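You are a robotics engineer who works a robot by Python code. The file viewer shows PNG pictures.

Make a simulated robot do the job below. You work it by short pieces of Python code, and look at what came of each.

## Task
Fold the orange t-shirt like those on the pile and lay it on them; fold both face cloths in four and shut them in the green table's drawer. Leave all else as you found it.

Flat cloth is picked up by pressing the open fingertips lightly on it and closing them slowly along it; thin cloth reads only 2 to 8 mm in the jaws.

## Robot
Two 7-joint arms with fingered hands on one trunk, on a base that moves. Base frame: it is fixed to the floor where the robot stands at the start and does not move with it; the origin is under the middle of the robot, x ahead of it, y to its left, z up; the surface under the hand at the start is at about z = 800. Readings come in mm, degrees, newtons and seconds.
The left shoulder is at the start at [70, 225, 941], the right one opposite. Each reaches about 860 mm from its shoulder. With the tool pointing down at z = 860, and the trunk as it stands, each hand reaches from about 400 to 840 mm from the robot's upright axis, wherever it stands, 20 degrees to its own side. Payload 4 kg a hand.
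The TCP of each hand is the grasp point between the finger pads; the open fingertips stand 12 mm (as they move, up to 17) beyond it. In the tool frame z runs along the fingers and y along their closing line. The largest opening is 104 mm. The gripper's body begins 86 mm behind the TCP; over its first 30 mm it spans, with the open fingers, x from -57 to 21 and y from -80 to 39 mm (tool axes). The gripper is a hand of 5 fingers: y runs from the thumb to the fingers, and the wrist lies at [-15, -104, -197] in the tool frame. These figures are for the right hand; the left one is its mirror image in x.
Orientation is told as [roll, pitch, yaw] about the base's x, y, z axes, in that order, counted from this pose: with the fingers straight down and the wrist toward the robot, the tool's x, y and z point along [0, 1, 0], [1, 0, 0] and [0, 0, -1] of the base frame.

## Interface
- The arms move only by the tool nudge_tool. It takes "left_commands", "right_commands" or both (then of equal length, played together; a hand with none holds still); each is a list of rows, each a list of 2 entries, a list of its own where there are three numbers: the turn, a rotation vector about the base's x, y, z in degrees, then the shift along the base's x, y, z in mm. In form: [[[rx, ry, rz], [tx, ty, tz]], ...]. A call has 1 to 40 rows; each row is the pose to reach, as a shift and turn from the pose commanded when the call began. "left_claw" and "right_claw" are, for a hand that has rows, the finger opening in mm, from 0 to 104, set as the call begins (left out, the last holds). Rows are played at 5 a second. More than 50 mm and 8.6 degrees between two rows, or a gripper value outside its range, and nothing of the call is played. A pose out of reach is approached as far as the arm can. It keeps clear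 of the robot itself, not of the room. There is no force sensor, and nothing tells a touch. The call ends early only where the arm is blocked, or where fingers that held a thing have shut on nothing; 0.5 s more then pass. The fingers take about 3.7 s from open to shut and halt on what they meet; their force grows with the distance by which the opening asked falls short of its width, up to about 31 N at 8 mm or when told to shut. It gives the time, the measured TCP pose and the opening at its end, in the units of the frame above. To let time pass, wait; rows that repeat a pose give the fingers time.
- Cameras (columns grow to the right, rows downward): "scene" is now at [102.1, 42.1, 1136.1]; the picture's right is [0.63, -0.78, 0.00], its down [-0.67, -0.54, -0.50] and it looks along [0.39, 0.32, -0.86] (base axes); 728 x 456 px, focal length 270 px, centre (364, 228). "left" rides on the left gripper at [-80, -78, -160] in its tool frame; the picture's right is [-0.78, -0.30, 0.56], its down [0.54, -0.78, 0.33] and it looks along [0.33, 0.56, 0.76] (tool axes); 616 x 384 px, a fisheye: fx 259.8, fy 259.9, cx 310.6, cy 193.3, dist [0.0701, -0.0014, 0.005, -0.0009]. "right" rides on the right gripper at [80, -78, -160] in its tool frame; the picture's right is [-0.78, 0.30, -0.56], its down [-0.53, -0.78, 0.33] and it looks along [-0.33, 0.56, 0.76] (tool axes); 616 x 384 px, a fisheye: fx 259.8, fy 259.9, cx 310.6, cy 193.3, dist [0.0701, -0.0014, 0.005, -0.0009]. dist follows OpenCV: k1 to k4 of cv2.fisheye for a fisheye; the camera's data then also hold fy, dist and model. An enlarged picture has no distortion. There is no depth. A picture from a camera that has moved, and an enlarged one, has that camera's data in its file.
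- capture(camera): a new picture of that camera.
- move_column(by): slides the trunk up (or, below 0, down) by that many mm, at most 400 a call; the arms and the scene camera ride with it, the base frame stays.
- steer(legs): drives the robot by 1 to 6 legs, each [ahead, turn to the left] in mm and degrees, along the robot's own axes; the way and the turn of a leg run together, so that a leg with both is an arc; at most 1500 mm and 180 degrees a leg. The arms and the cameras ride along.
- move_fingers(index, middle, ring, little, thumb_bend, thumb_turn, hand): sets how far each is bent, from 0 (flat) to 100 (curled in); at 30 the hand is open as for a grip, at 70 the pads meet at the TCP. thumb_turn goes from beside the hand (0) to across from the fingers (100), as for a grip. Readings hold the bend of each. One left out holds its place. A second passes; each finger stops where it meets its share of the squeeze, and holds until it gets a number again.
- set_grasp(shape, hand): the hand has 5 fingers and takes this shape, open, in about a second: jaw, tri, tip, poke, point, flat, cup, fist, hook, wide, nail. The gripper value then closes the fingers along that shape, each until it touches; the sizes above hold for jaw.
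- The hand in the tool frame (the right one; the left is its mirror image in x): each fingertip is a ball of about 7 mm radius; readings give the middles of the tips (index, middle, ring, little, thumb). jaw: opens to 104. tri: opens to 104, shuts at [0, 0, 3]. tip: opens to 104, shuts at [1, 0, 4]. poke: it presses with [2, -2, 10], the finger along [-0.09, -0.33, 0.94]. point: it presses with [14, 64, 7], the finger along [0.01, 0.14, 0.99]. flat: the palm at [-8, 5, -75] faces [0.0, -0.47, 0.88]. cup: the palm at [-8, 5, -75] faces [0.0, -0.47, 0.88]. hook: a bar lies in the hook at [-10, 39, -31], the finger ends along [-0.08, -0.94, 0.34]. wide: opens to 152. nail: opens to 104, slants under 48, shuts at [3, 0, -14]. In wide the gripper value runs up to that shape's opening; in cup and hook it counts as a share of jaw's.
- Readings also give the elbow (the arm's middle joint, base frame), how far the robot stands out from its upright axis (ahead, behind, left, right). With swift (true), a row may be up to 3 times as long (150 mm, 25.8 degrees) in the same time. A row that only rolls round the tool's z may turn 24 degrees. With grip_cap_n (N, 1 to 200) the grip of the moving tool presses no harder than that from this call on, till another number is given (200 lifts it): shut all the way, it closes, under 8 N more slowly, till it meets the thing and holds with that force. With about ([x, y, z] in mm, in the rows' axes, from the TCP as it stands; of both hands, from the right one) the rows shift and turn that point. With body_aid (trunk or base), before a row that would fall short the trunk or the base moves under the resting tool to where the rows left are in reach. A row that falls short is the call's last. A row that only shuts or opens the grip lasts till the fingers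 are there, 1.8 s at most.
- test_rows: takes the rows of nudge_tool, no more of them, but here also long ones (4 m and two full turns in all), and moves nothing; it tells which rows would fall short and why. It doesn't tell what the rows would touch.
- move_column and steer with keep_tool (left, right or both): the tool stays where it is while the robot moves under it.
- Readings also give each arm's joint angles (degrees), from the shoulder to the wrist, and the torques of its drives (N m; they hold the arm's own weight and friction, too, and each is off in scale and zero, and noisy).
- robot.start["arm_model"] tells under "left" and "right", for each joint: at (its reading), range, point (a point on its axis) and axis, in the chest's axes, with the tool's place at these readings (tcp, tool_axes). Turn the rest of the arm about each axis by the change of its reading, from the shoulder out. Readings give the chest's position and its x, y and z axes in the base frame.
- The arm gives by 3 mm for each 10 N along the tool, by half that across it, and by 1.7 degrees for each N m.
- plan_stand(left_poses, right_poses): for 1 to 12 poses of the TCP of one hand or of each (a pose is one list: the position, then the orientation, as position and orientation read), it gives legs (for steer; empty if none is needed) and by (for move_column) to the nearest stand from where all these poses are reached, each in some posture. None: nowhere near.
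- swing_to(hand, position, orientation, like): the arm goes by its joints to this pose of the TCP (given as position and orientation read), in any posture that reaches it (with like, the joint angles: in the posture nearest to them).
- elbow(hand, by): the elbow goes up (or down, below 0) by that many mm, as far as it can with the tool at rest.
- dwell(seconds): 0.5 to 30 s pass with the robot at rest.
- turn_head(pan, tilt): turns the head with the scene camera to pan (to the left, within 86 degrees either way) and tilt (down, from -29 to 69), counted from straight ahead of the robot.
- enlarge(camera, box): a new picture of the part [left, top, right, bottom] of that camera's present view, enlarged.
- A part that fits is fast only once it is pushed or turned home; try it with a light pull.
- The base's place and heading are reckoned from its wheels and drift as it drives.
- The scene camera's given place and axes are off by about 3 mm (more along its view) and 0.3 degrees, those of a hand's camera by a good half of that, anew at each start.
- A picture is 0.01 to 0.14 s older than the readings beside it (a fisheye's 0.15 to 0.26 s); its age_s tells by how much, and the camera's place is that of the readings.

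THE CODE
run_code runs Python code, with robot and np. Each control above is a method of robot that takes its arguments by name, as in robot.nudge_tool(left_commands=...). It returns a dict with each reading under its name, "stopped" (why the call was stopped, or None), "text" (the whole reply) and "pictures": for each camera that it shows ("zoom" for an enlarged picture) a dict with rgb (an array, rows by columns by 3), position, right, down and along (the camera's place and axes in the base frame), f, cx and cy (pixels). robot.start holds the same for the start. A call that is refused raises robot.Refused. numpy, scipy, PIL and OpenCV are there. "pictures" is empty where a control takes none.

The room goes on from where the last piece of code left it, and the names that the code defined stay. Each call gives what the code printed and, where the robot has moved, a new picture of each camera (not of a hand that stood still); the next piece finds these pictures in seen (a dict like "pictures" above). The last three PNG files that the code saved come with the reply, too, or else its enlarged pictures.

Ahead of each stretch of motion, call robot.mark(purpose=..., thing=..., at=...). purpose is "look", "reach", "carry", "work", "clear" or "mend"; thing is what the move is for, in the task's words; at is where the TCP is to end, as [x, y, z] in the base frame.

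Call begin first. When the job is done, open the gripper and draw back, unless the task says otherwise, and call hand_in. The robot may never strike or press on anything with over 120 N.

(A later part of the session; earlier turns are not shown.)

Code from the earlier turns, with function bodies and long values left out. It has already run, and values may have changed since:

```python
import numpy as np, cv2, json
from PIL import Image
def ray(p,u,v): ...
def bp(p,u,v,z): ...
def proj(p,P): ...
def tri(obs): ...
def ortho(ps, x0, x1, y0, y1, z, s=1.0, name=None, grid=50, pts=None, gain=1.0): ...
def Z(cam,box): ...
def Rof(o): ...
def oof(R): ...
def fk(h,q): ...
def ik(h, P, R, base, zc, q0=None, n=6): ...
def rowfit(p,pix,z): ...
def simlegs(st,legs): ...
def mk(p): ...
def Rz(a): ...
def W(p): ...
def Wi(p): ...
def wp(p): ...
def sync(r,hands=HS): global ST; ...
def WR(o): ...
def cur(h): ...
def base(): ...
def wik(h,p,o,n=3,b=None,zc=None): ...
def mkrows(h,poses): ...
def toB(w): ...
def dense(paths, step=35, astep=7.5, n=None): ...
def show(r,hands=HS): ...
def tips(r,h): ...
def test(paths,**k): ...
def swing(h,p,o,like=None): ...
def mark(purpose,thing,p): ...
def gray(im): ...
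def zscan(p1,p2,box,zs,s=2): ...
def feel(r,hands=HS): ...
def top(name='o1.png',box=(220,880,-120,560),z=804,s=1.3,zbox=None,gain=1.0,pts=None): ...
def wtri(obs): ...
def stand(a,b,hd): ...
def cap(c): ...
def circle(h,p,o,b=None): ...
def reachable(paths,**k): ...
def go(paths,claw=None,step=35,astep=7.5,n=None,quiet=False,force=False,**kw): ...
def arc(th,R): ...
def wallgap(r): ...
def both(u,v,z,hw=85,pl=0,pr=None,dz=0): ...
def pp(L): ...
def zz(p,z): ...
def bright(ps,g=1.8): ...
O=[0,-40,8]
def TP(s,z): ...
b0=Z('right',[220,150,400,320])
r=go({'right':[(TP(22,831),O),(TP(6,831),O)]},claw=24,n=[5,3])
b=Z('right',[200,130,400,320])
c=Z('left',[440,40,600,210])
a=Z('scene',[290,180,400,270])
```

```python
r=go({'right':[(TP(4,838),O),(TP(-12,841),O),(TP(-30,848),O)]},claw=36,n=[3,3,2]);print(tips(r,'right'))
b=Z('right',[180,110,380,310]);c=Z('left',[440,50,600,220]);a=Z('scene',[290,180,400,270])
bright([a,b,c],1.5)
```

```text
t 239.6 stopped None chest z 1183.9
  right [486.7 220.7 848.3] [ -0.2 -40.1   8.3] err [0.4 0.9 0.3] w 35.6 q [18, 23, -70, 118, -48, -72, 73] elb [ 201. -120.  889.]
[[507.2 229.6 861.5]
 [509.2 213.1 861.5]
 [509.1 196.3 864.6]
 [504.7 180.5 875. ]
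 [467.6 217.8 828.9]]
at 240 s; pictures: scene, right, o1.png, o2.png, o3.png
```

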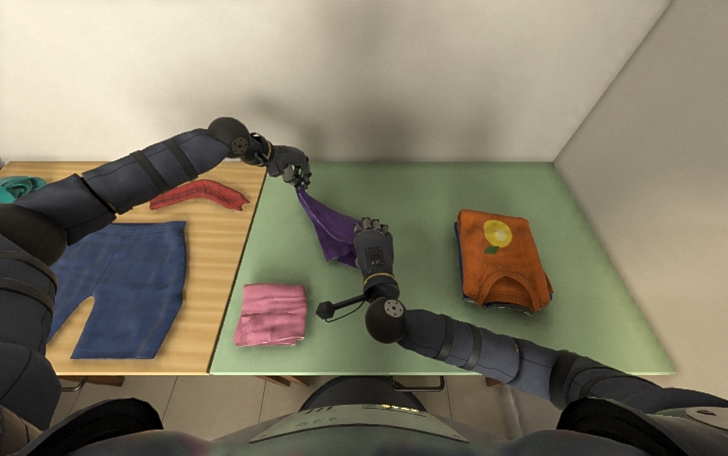

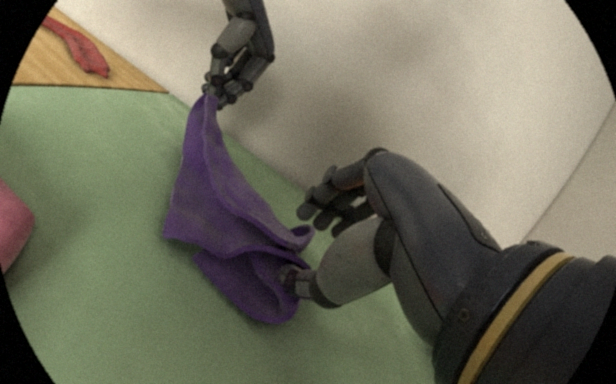

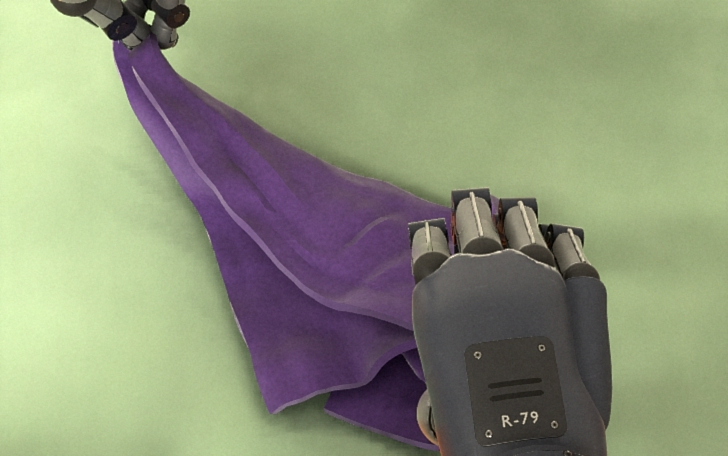

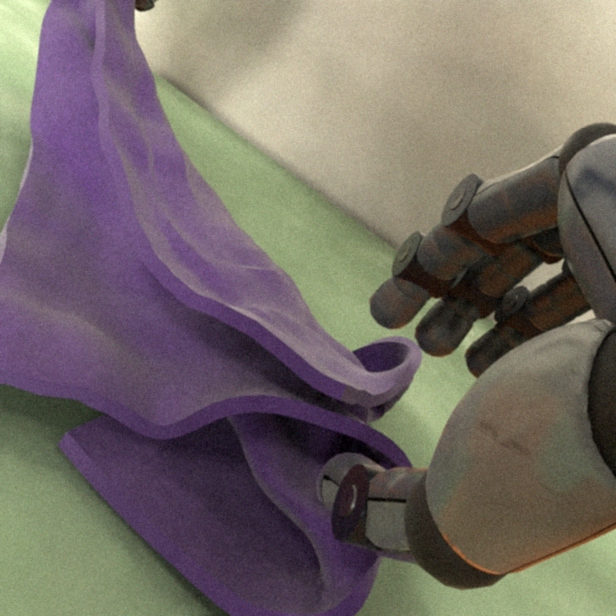

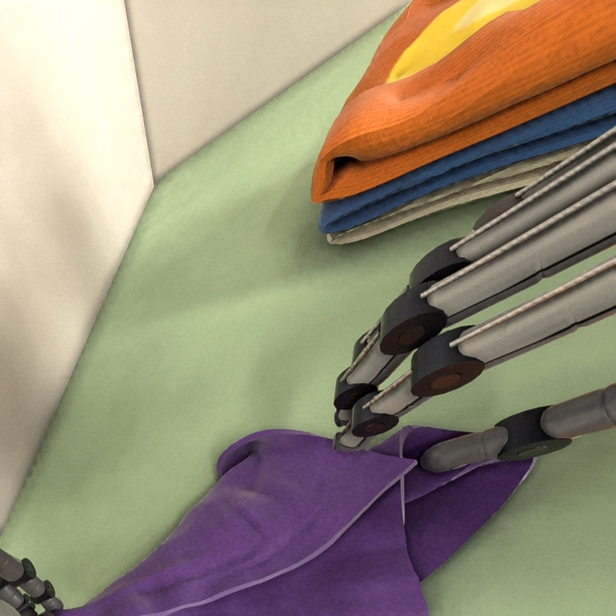

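```python
b=Z('right',[140,150,280,290]);c=Z('left',[480,130,616,270])
bright([a,b,c],1.5)
ortho(wp(a),420,620,200,400,812,s=3.5,name='o1.png',gain=1.6,grid=20)
ortho(wp(b),420,620,200,400,812,s=3.5,name='o2.png',gain=1.6,grid=20)
ortho(wp(c),420,620,200,400,812,s=3.5,name='o3.png',gain=1.6,grid=20)
```

```text
at 240 s; pictures: o1.png, o2.png, o3.png
```

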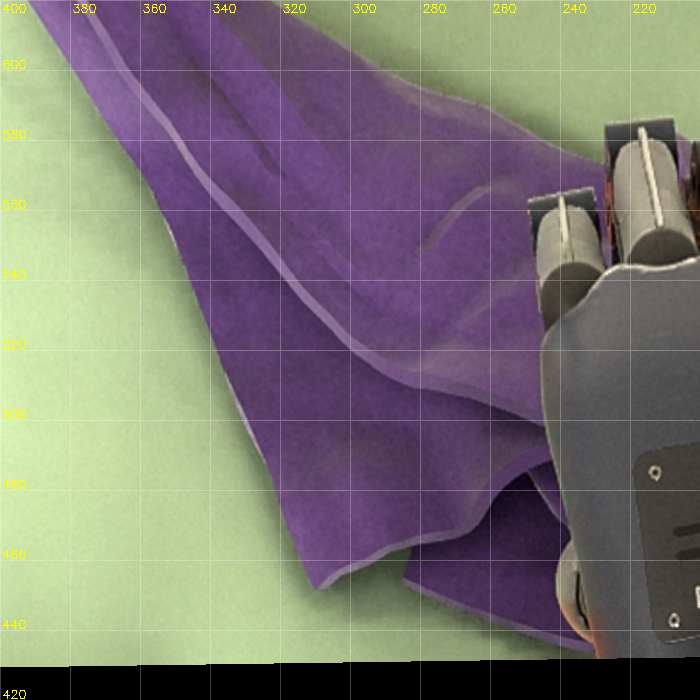

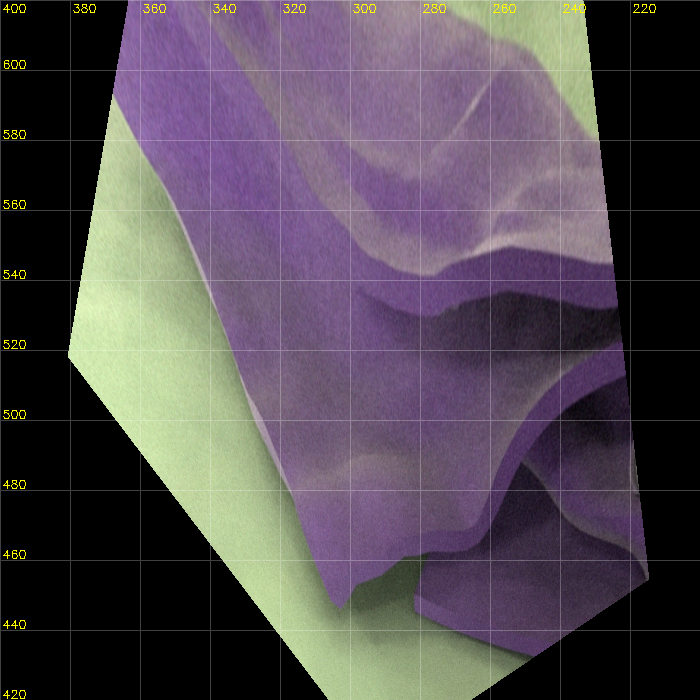

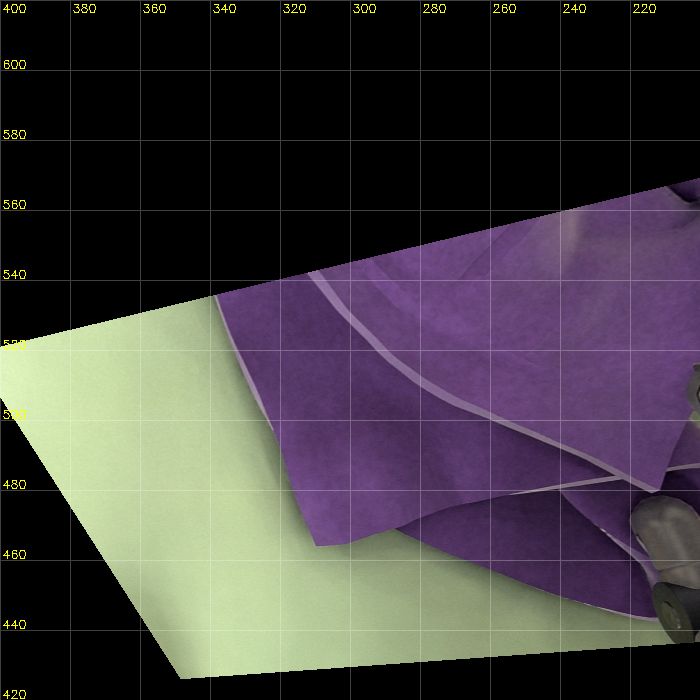

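```python
O=[0,0,3];d=Rz(3)@[1,0,0];p=np.array([498,305,0.])
mark('mend','purple face cloth',p+[0,0,812])
r=go({'right':[([470,265,865],[0,-18,5]),(p-20*d+[0,0,845],O),(p-18*d+[0,0,823],O),(p+[0,0,821],O)]},claw=32,step=[25,22,11,7]);print(tips(r,'right'))
b=Z('right',[220,150,400,330]);c=Z('left',[470,100,616,280])
bright([b,c],1.5)
```

```text
t 242.6 stopped None chest z 1184.0
  right [498.8 305.7 821.1] [ 0.1 -0.2  3. ] err [0.8 0.7 0.1] w 31.7 q [32, -1, -60, 99, -4, -96, 58] elb [283.  16. 910.]
[[521.3 313.6 817.1]
 [522.1 295.8 818.7]
 [522.5 279.  820.6]
 [525.6 264.2 833. ]
 [475.6 304.2 817.9]]
at 243 s; pictures: scene, right, o1.png, o2.png
```

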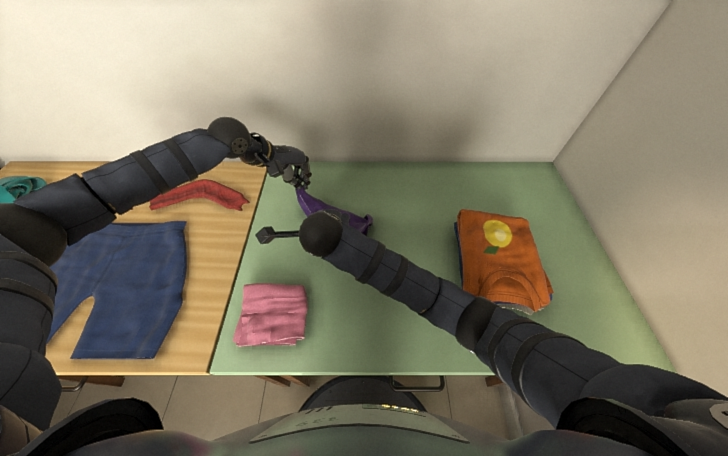

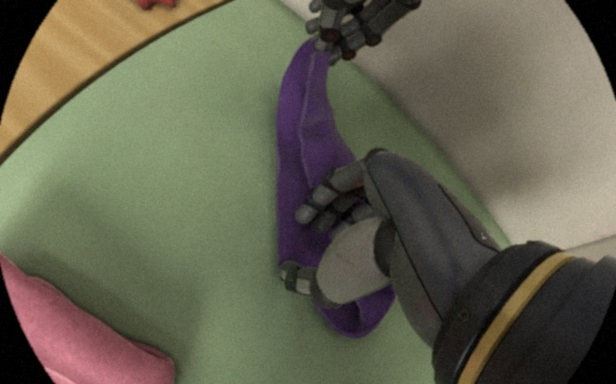

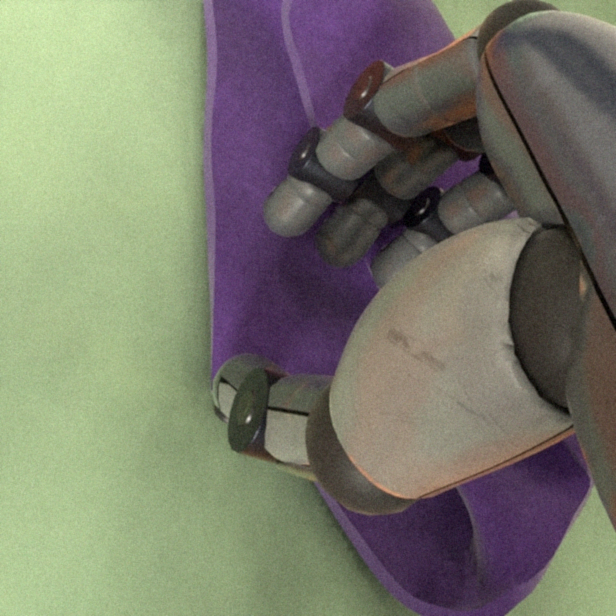

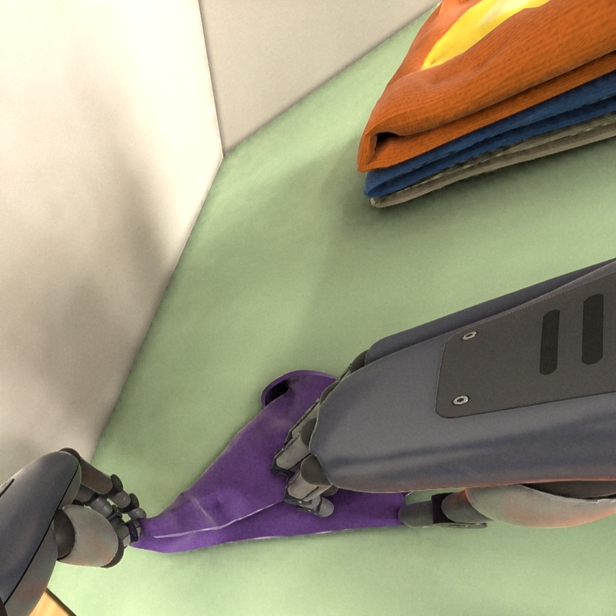

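```python
q=p+[0,0,812]
r=go({'right':[(q,O)]},step=5,quiet=True);feel(r,['right'])
r=go({'right':[(q+11*d,O)]*2},claw=0,n=[5,3],quiet=True);feel(r,['right'])
b=Z('right',[220,150,400,330])
r=go({'right':[(q+[10,0,25],O),(q+[5,-5,65],[0,0,10])]},step=13)
c=Z('right',[200,120,420,370]);a=Z('left',[400,80,616,300])
bright([b,c,a],1.5)
```

```text
right cmd z 812.0 z 814.8 o [0.1, -0.6, 16.3] w 32.0 tq [8.26, -3.24, 1.58, 4.1, -0.12, 0.01, -0.16] tipz [811.0, 812.5, 815.2, 826.9, 811.5]
right cmd z 812.0 z 815.5 o [0.2, -0.5, 16.3] w 0.0 tq [8.38, -3.42, 1.71, 3.98, 0.02, 0.09, -0.23] tipz [810.3, 810.8, 814.1, 828.1, 812.9]
t 247.4 stopped None chest z 1184.3
  right [504.  300.2 877.2] [ 0.1 -0.2 10.3] err [1.  0.2 0.2] w 0.0 q [37, 0, -57, 104, 3, -100, 50] elb [306.  10. 927.]
at 247 s; pictures: scene, right, o1.png, o2.png, o3.png
```

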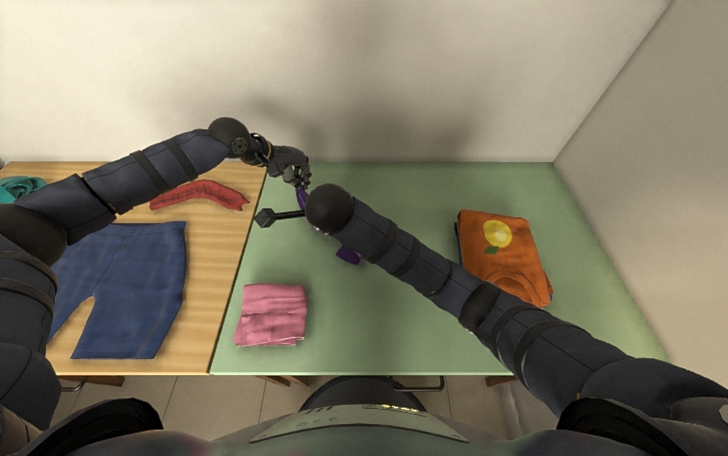

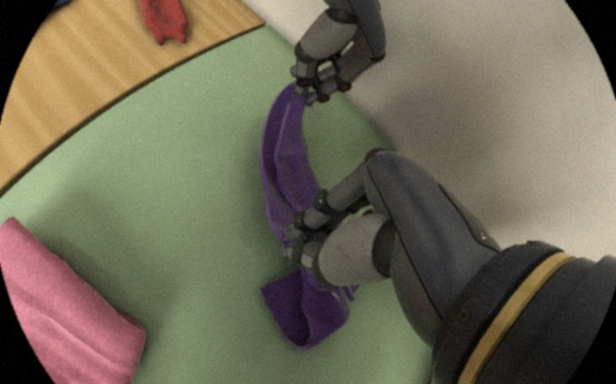

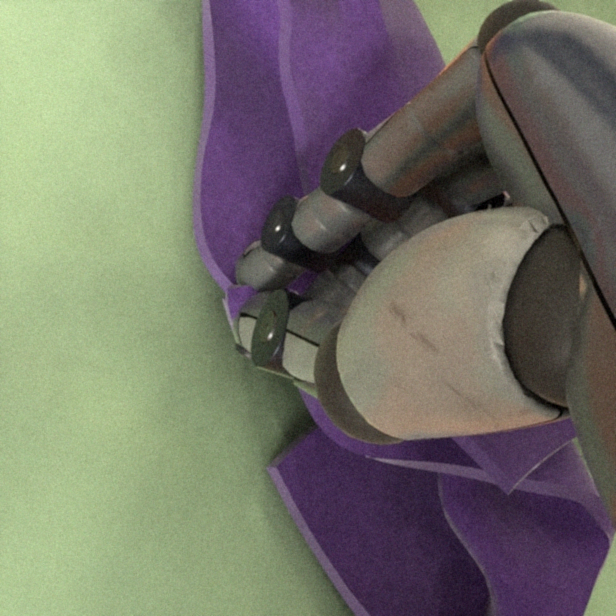

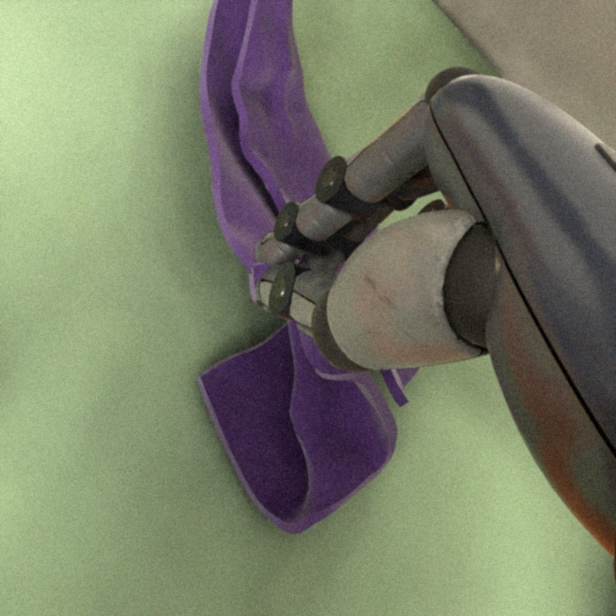

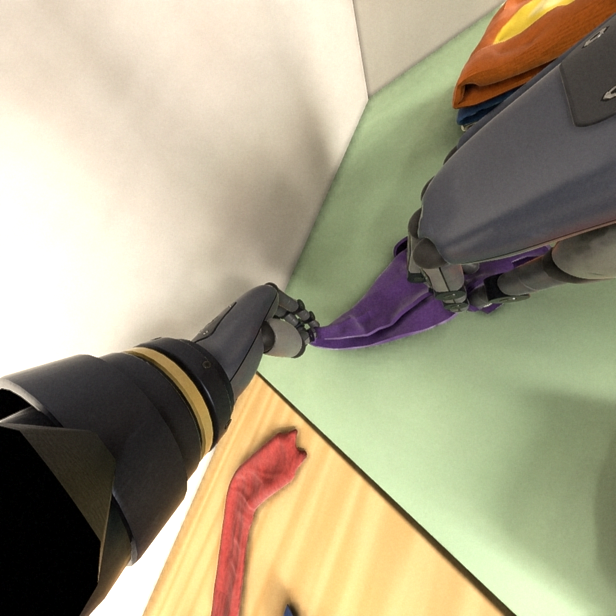

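```python
mark('work','purple face cloth',[490,110,1080])
OLc=[0,0,-75];ORc=[0,0,65]
r=go({'left':[([605,365,950],[0,0,-52]),([555,320,1025],[0,0,-64]),([490,268,1080],OLc)],
      'right':[([495,252,950],[0,0,28]),([490,178,1025],[0,0,47]),([490,112,1080],ORc)]},step=22)
a=Z('scene',[270,110,500,330]);b=Z('right',[100,0,420,384]);c=Z('left',[220,0,540,384]);bright([a,b,c],1.4)
```

```text
t 250.8 stopped None chest z 1184.2
  left [ 489.8  269.  1080.1] [ -0.2  -0.1 -75. ] err [-0.2  1.   0.1] w 0.0 q [87, 40, -69, 110, 98, -72, -5] elb [ 357.  641. 1176.]
  right [ 490.4  112.9 1080. ] [ 0.2 -0.4 65.1] err [0.4 0.9 0. ] w 0.0 q [59, 34, -31, 116, 80, -98, 1] elb [ 352. -181. 1056.]
at 251 s; pictures: scene, right, left, o1.png, o2.png, o3.png
```

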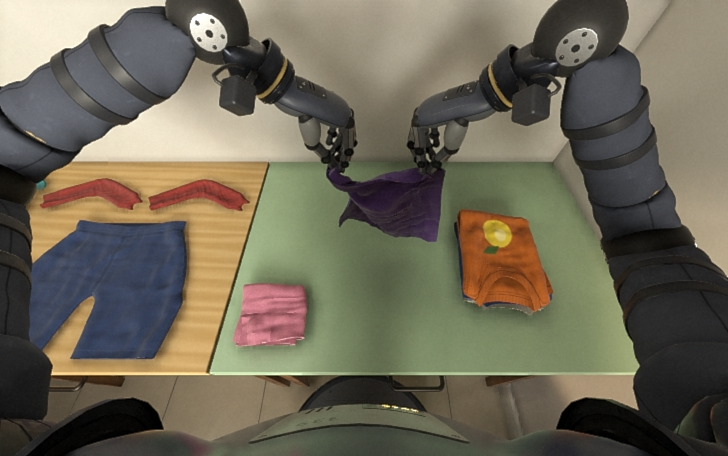

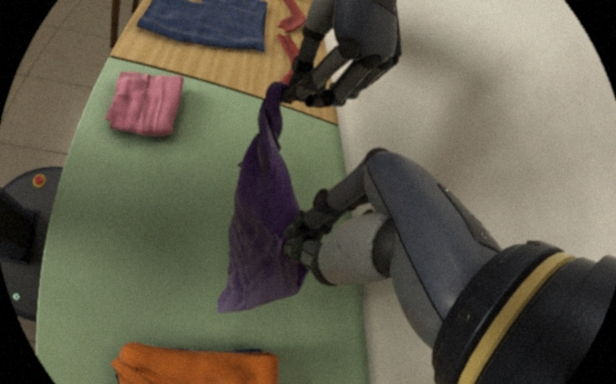

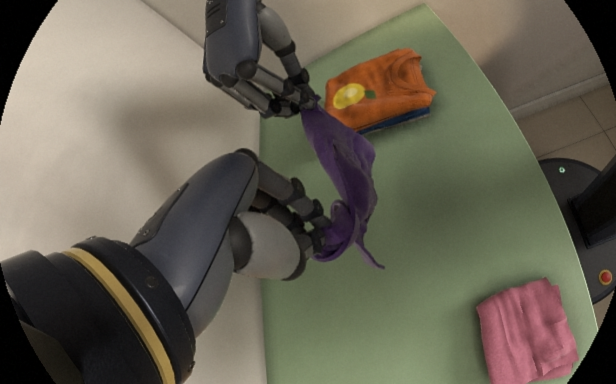

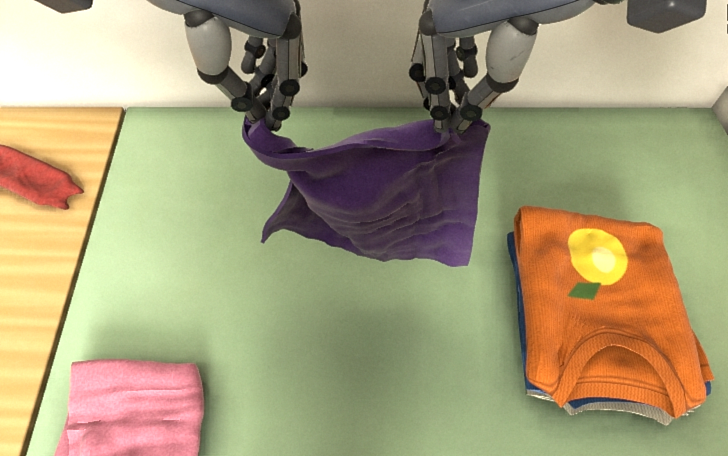

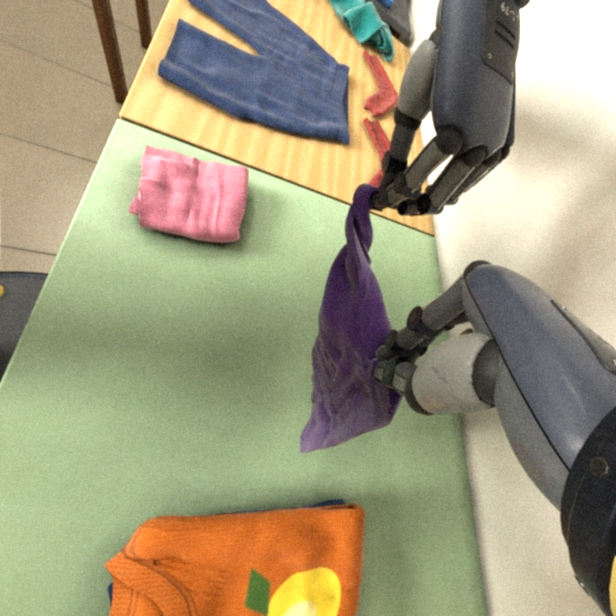

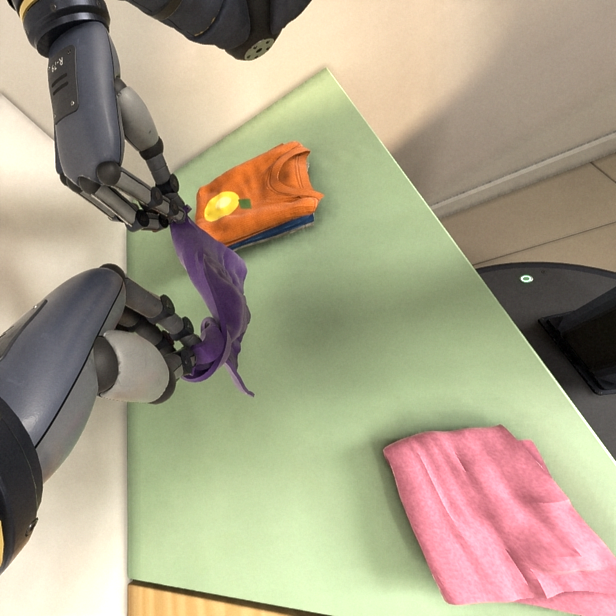

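```python
OLc=[0,0,20]
pth={'left':[([490,278,1080],OLc)],'right':[([490,108,1080],ORc)]}
r=go(pth,astep=6)
a=Z('scene',[270,110,500,330]);b=Z('right',[160,20,380,330]);c=Z('left',[260,60,600,384]);bright([a,b,c],1.4)
```

```text
t 257.9 stopped None chest z 1183.7
  left [ 490.1  277.8 1080.5] [ 0.3 -0.2 20.3] err [ 0.1 -0.2  0.5] w 0.0 q [108, 25, -90, 119, 74, -103, 110] elb [ 385.  566. 1281.]
  right [ 490.8  108.2 1079.7] [ 0.2 -0.4 65. ] err [ 0.8  0.2 -0.3] w 0.0 q [59, 34, -31, 116, 80, -99, 0] elb [ 351. -183. 1056.]
at 258 s; pictures: scene, right, left, o1.png, o2.png, o3.png
```

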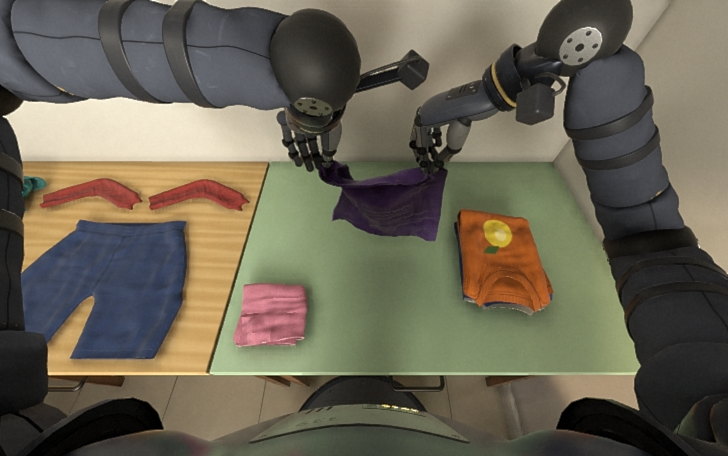

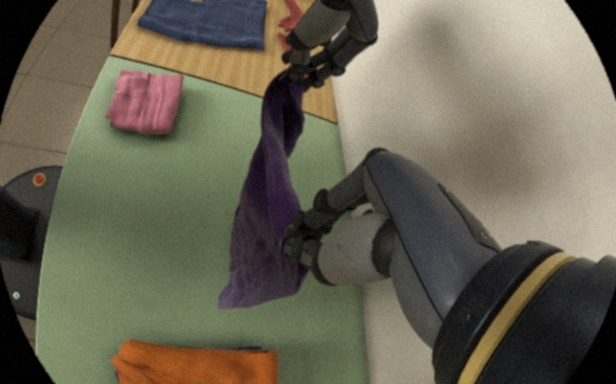

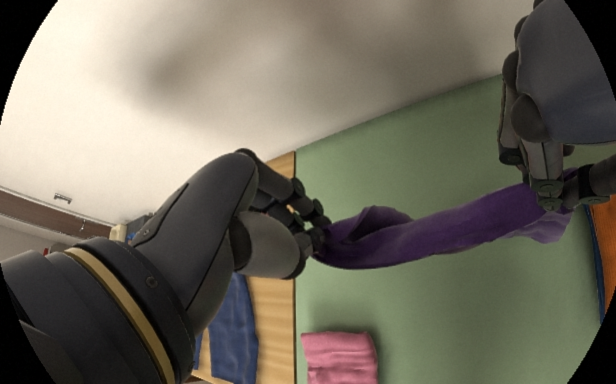

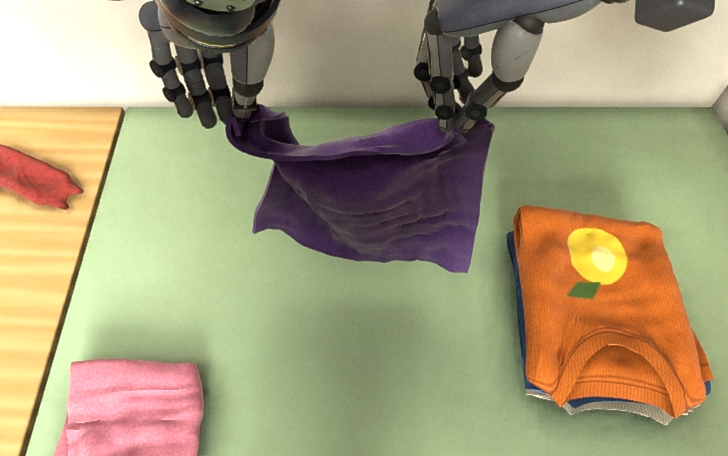

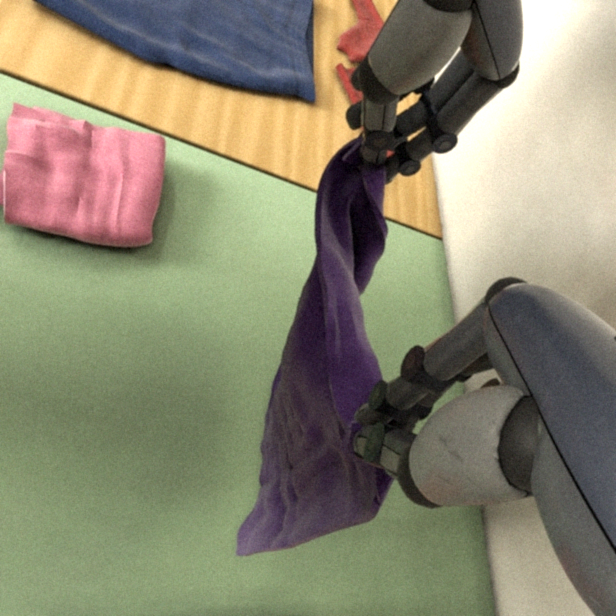

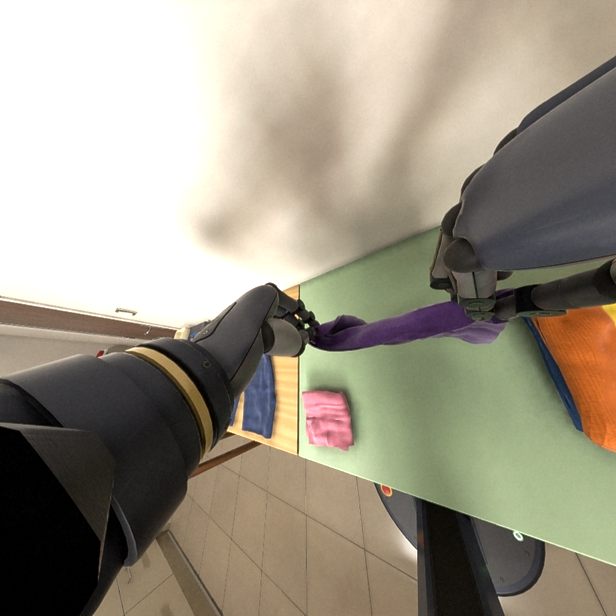

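```python
OLc=[0,0,42]
def two(u,z,v=210,hw=88): return ([u,v+hw,z],OLc),([u,v-hw,z],ORc)
lay=pp([two(420,1075),two(405,1062),two(425,1035),two(480,992),two(550,945),two(620,902)])
r=go(lay,step=[22,12,15,20,22,22],astep=6)
zs=top('o1.png',box=(380,760,20,420),z=805,s=2.2,gain=1.4)
ortho(wp(cap('left')),380,760,20,420,805,s=2.2,name='o2.png',gain=1.4)
ortho(wp(cap('right')),380,760,20,420,805,s=2.2,name='o3.png',gain=1.4)
```

```text
t 263.9 stopped None chest z 1183.6
  left [620.2 298.3 901.4] [ 0.1  0.1 41.8] err [ 0.2  0.3 -0.6] w 0.0 q [99, 12, -118, 88, 67, -82, 122] elb [ 418.  498. 1228.]
  right [620.8 122.5 901.1] [ 0.2 -0.4 65. ] err [ 0.8  0.5 -0.9] w 0.0 q [51, 28, -43, 85, 69, -76, -27] elb [ 344. -148. 1008.]
at 264 s; pictures: scene, right, left, o1.png, o2.png, o3.png
```

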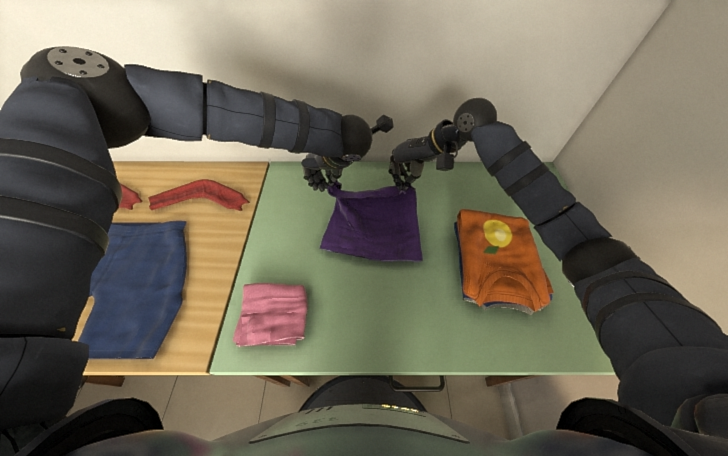

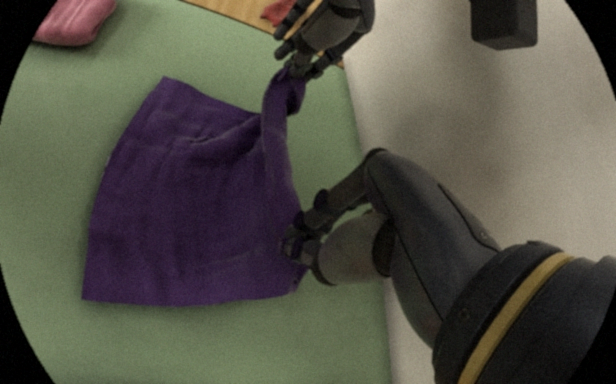

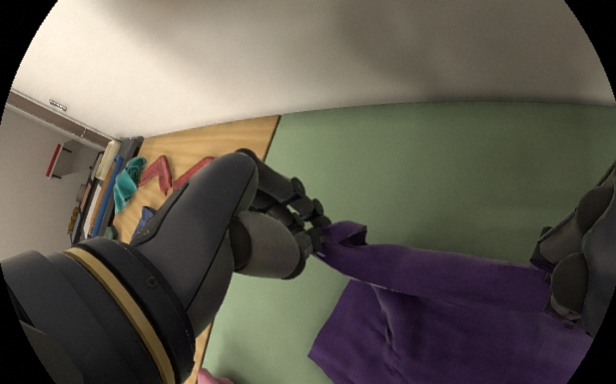

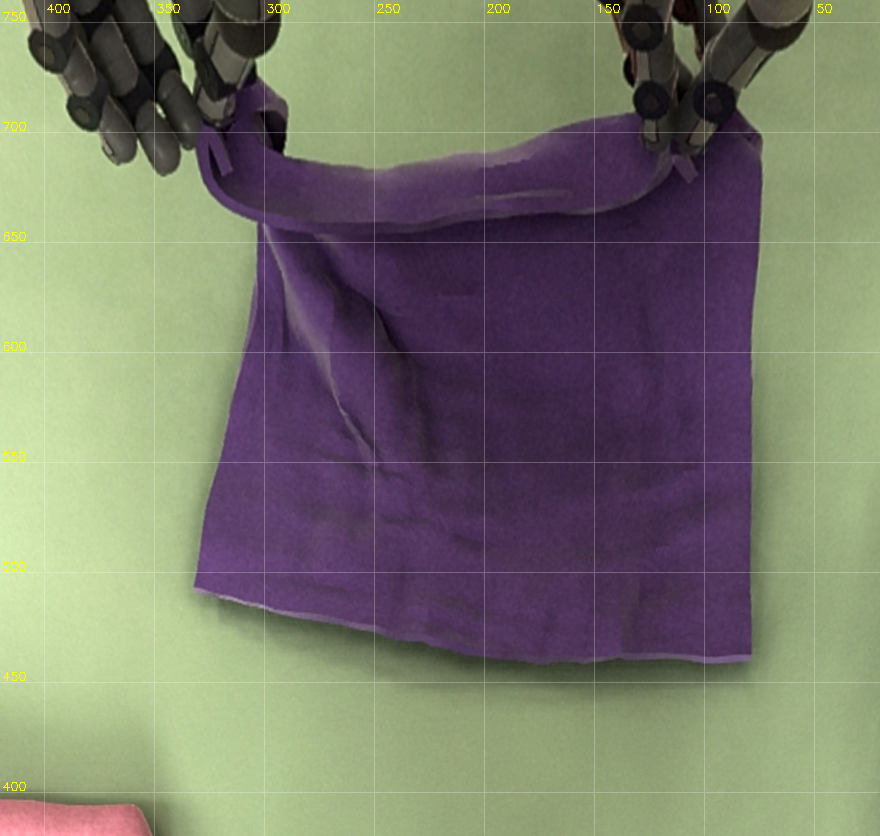

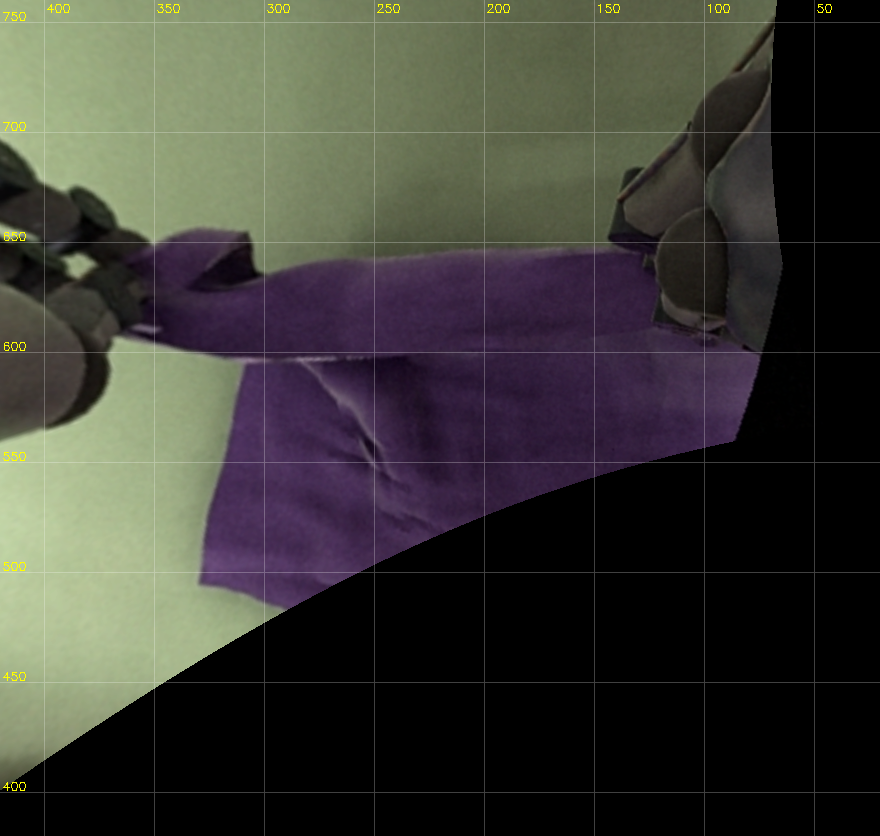

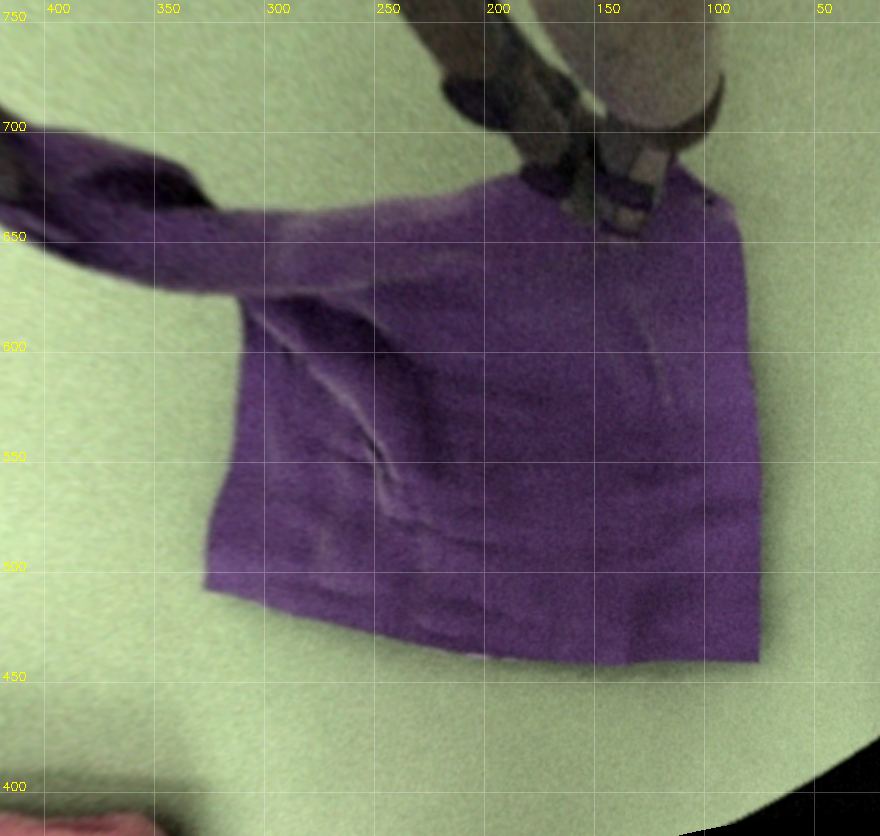

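```python
r=go({'left':[([590,302,905],[0,0,46]),([550,304,892],[0,0,50]),([518,305,866],[0,0,53]),([494,305,834],[0,0,55])],
      'right':[([580,123,900],ORc),([535,123,885],ORc),([498,124,860],ORc),([471,124,826],ORc)]},step=14)
a=Z('scene',[300,180,450,280]);b=Z('right',[130,20,380,330]);c=Z('left',[260,130,560,384]);bright([a,b,c],1.5)
```

```text
t 267.9 stopped None chest z 1183.2
  left [493.7 305.8 834.1] [-0.1  0.  55.1] err [-0.3  0.8  0.1] w 0.0 q [92, 13, -120, 106, 65, -94, 153] elb [ 420.  500. 1184.]
  right [471.7 124.8 825.3] [ 0.2 -0.4 65. ] err [ 0.7  0.8 -0.7] w 0.0 q [29, 40, -45, 115, 58, -67, -14] elb [ 243. -209.  961.]
at 268 s; pictures: scene, right, left, o1.png, o2.png, o3.png
```

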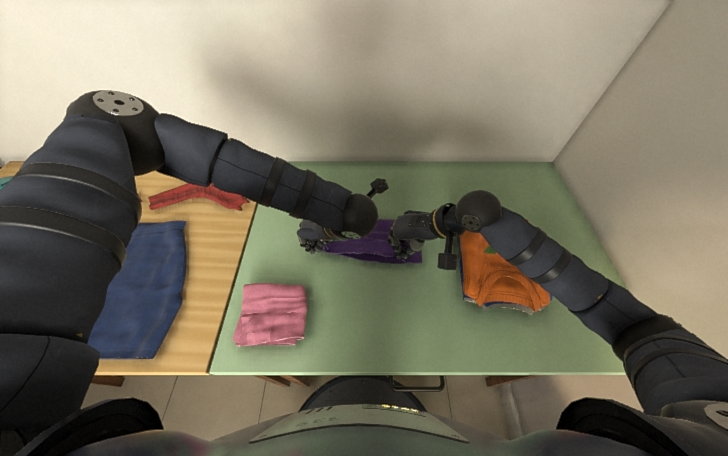

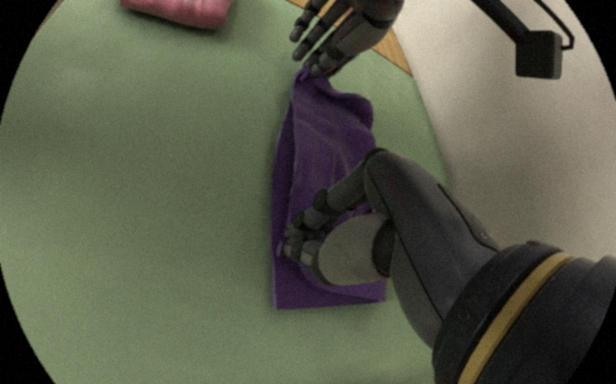

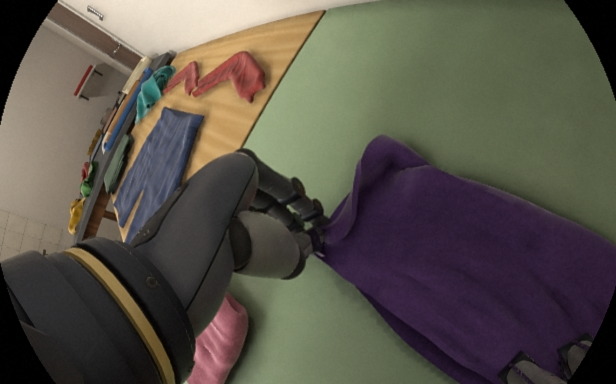

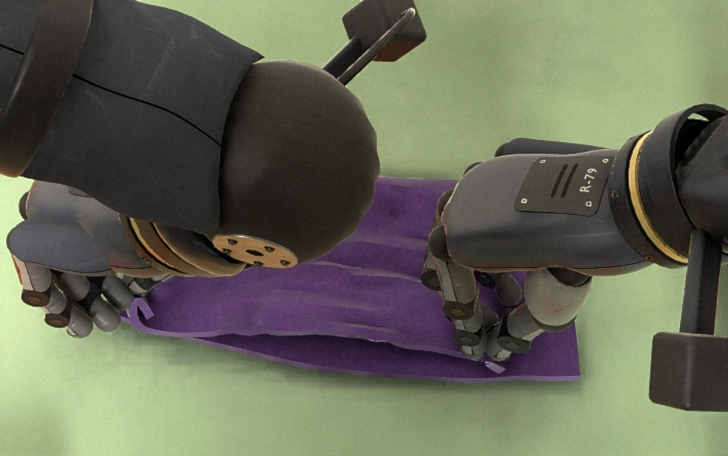

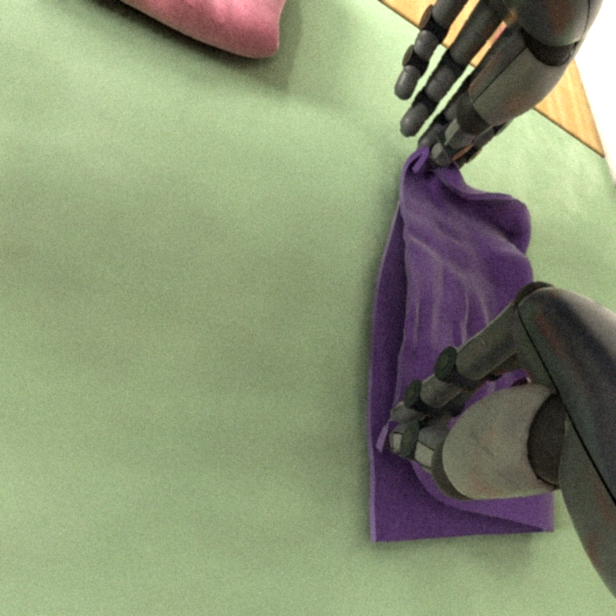

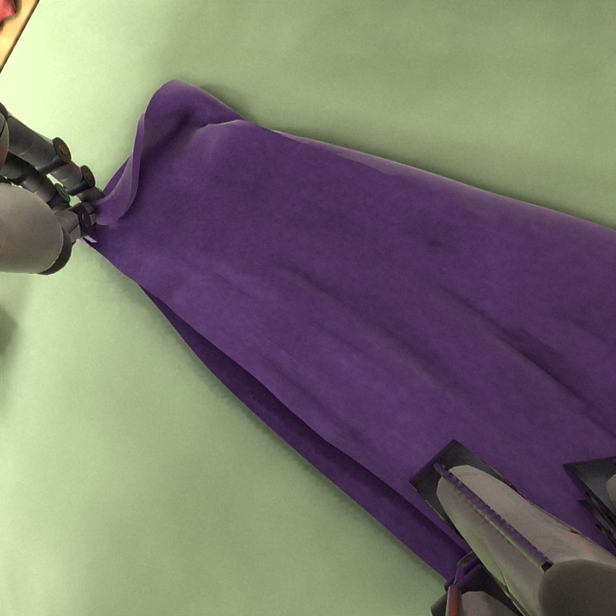

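```python
mark('clear','purple face cloth',[520,400,900])
pr=[470,124,817]
r=go({'left':[([494,306,831],[0,-4,55]),([506,310,829],[0,-12,55]),([530,365,828],[0,-12,55]),([530,400,890],[0,-5,30]),([520,420,920],[0,0,-10])],
      'right':[(pr,ORc)]*5},claw={'left':26},n=[3,2,4,2,2],step=30,astep=8.4)
zs=top('o1.png',box=(400,680,20,400),z=808,s=2.4,gain=1.5)
b=Z('right',[200,20,420,330]);Image.fromarray(np.clip(b['rgb']*1.6,0,255).astype(np.uint8)).save('o2.png')
```

```text
t 272.1 stopped None chest z 1185.1
  left [520.1 420.4 920.5] [ 0.   0.  -9.9] err [0.1 0.4 0.5] w 25.6 q [106, 56, -123, 125, 48, -53, 75] elb [ 283.  708. 1230.]
  right [471.7 125.1 820. ] [ 0.  -0.6 65. ] err [1.7 1.1 3. ] w 0.0 q [28, 40, -45, 114, 58, -66, -14] elb [ 240. -208.  960.]
at 272 s; pictures: scene, right, left, o1.png, o2.png
```

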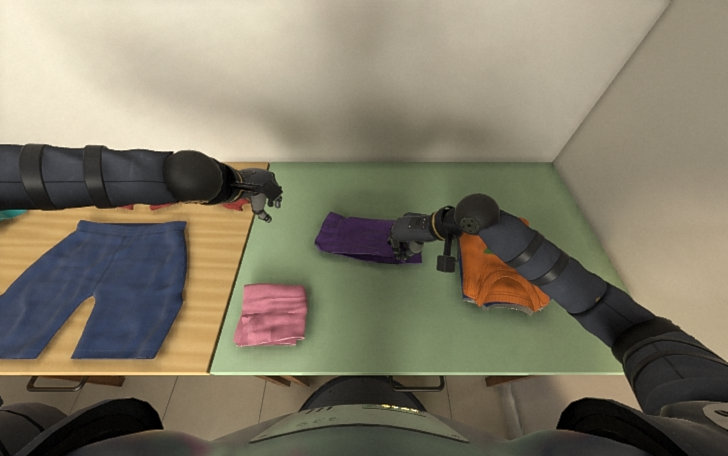

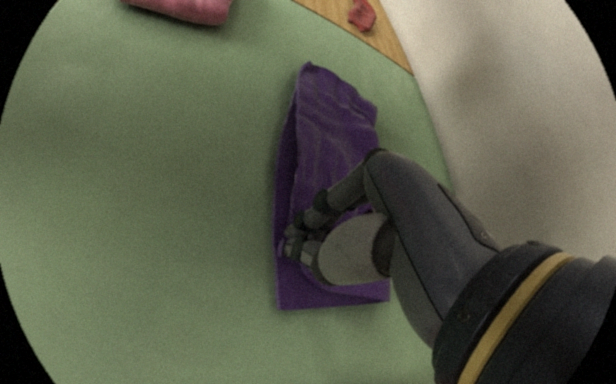

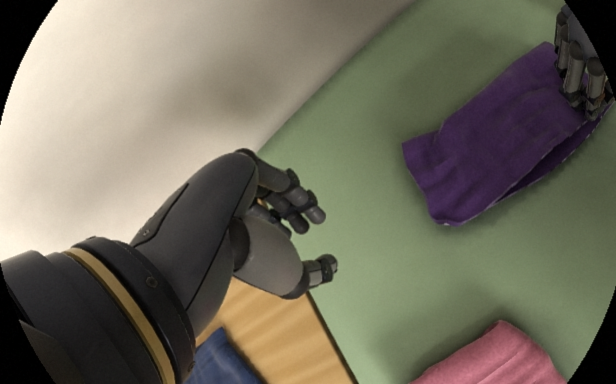

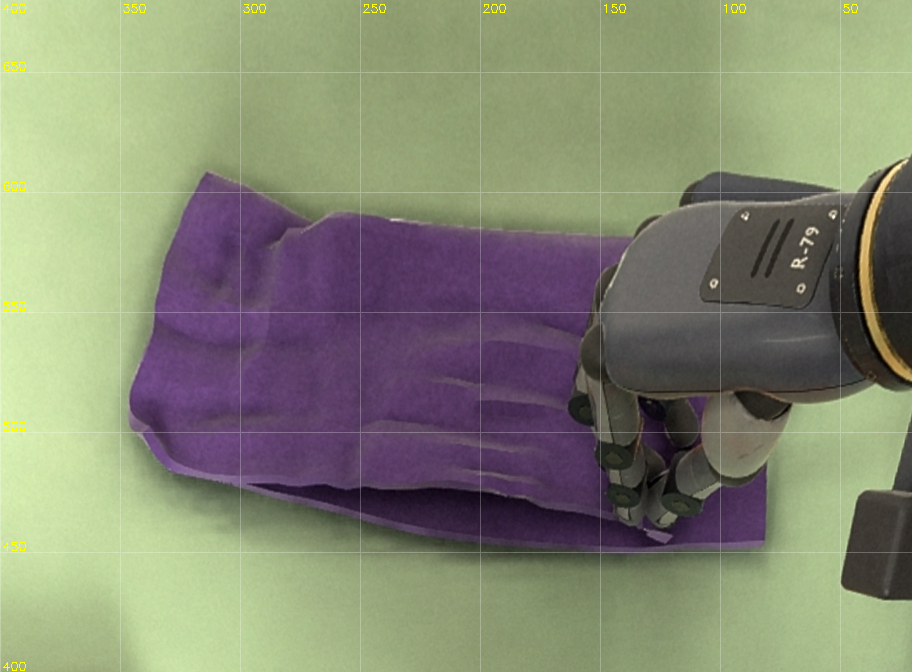

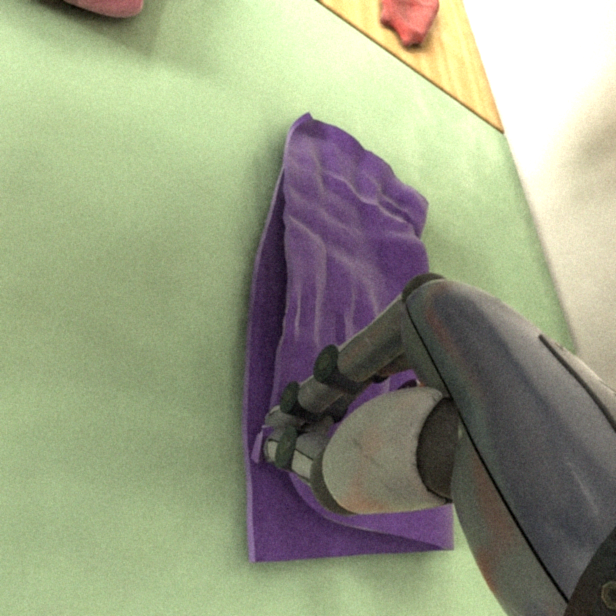

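```python
d=Rz(65)@[1,0,0];p=np.array([471,124.5,0])
r=go({'right':[(p-20*d+[0,0,820],[0,3,65]),(p-21*d+[0,0,821],[0,3,65]),(p-22*d+[0,0,850],[0,3,65]),([480,90,905],[0,0,80])]},claw=44,n=[7,1,2,2],step=30)
zs=top('o1.png',box=(400,680,20,400),z=808,s=2.4,gain=1.5)
ortho(wp(cap('left')),400,680,20,400,808,s=2.4,name='o2.png',gain=1.5)
ortho(wp(cap('right')),400,680,20,400,808,s=2.4,name='o3.png',gain=1.5)
```

```text
t 275.1 stopped None chest z 1185.1
  right [480.8  90.5 904.7] [ 0.2 -0.2 80.4] err [ 0.8  0.5 -0.3] w 43.9 q [39, 44, -40, 113, 80, -78, -30] elb [ 272. -226. 1004.]
at 275 s; pictures: scene, right, o1.png, o2.png, o3.png
```

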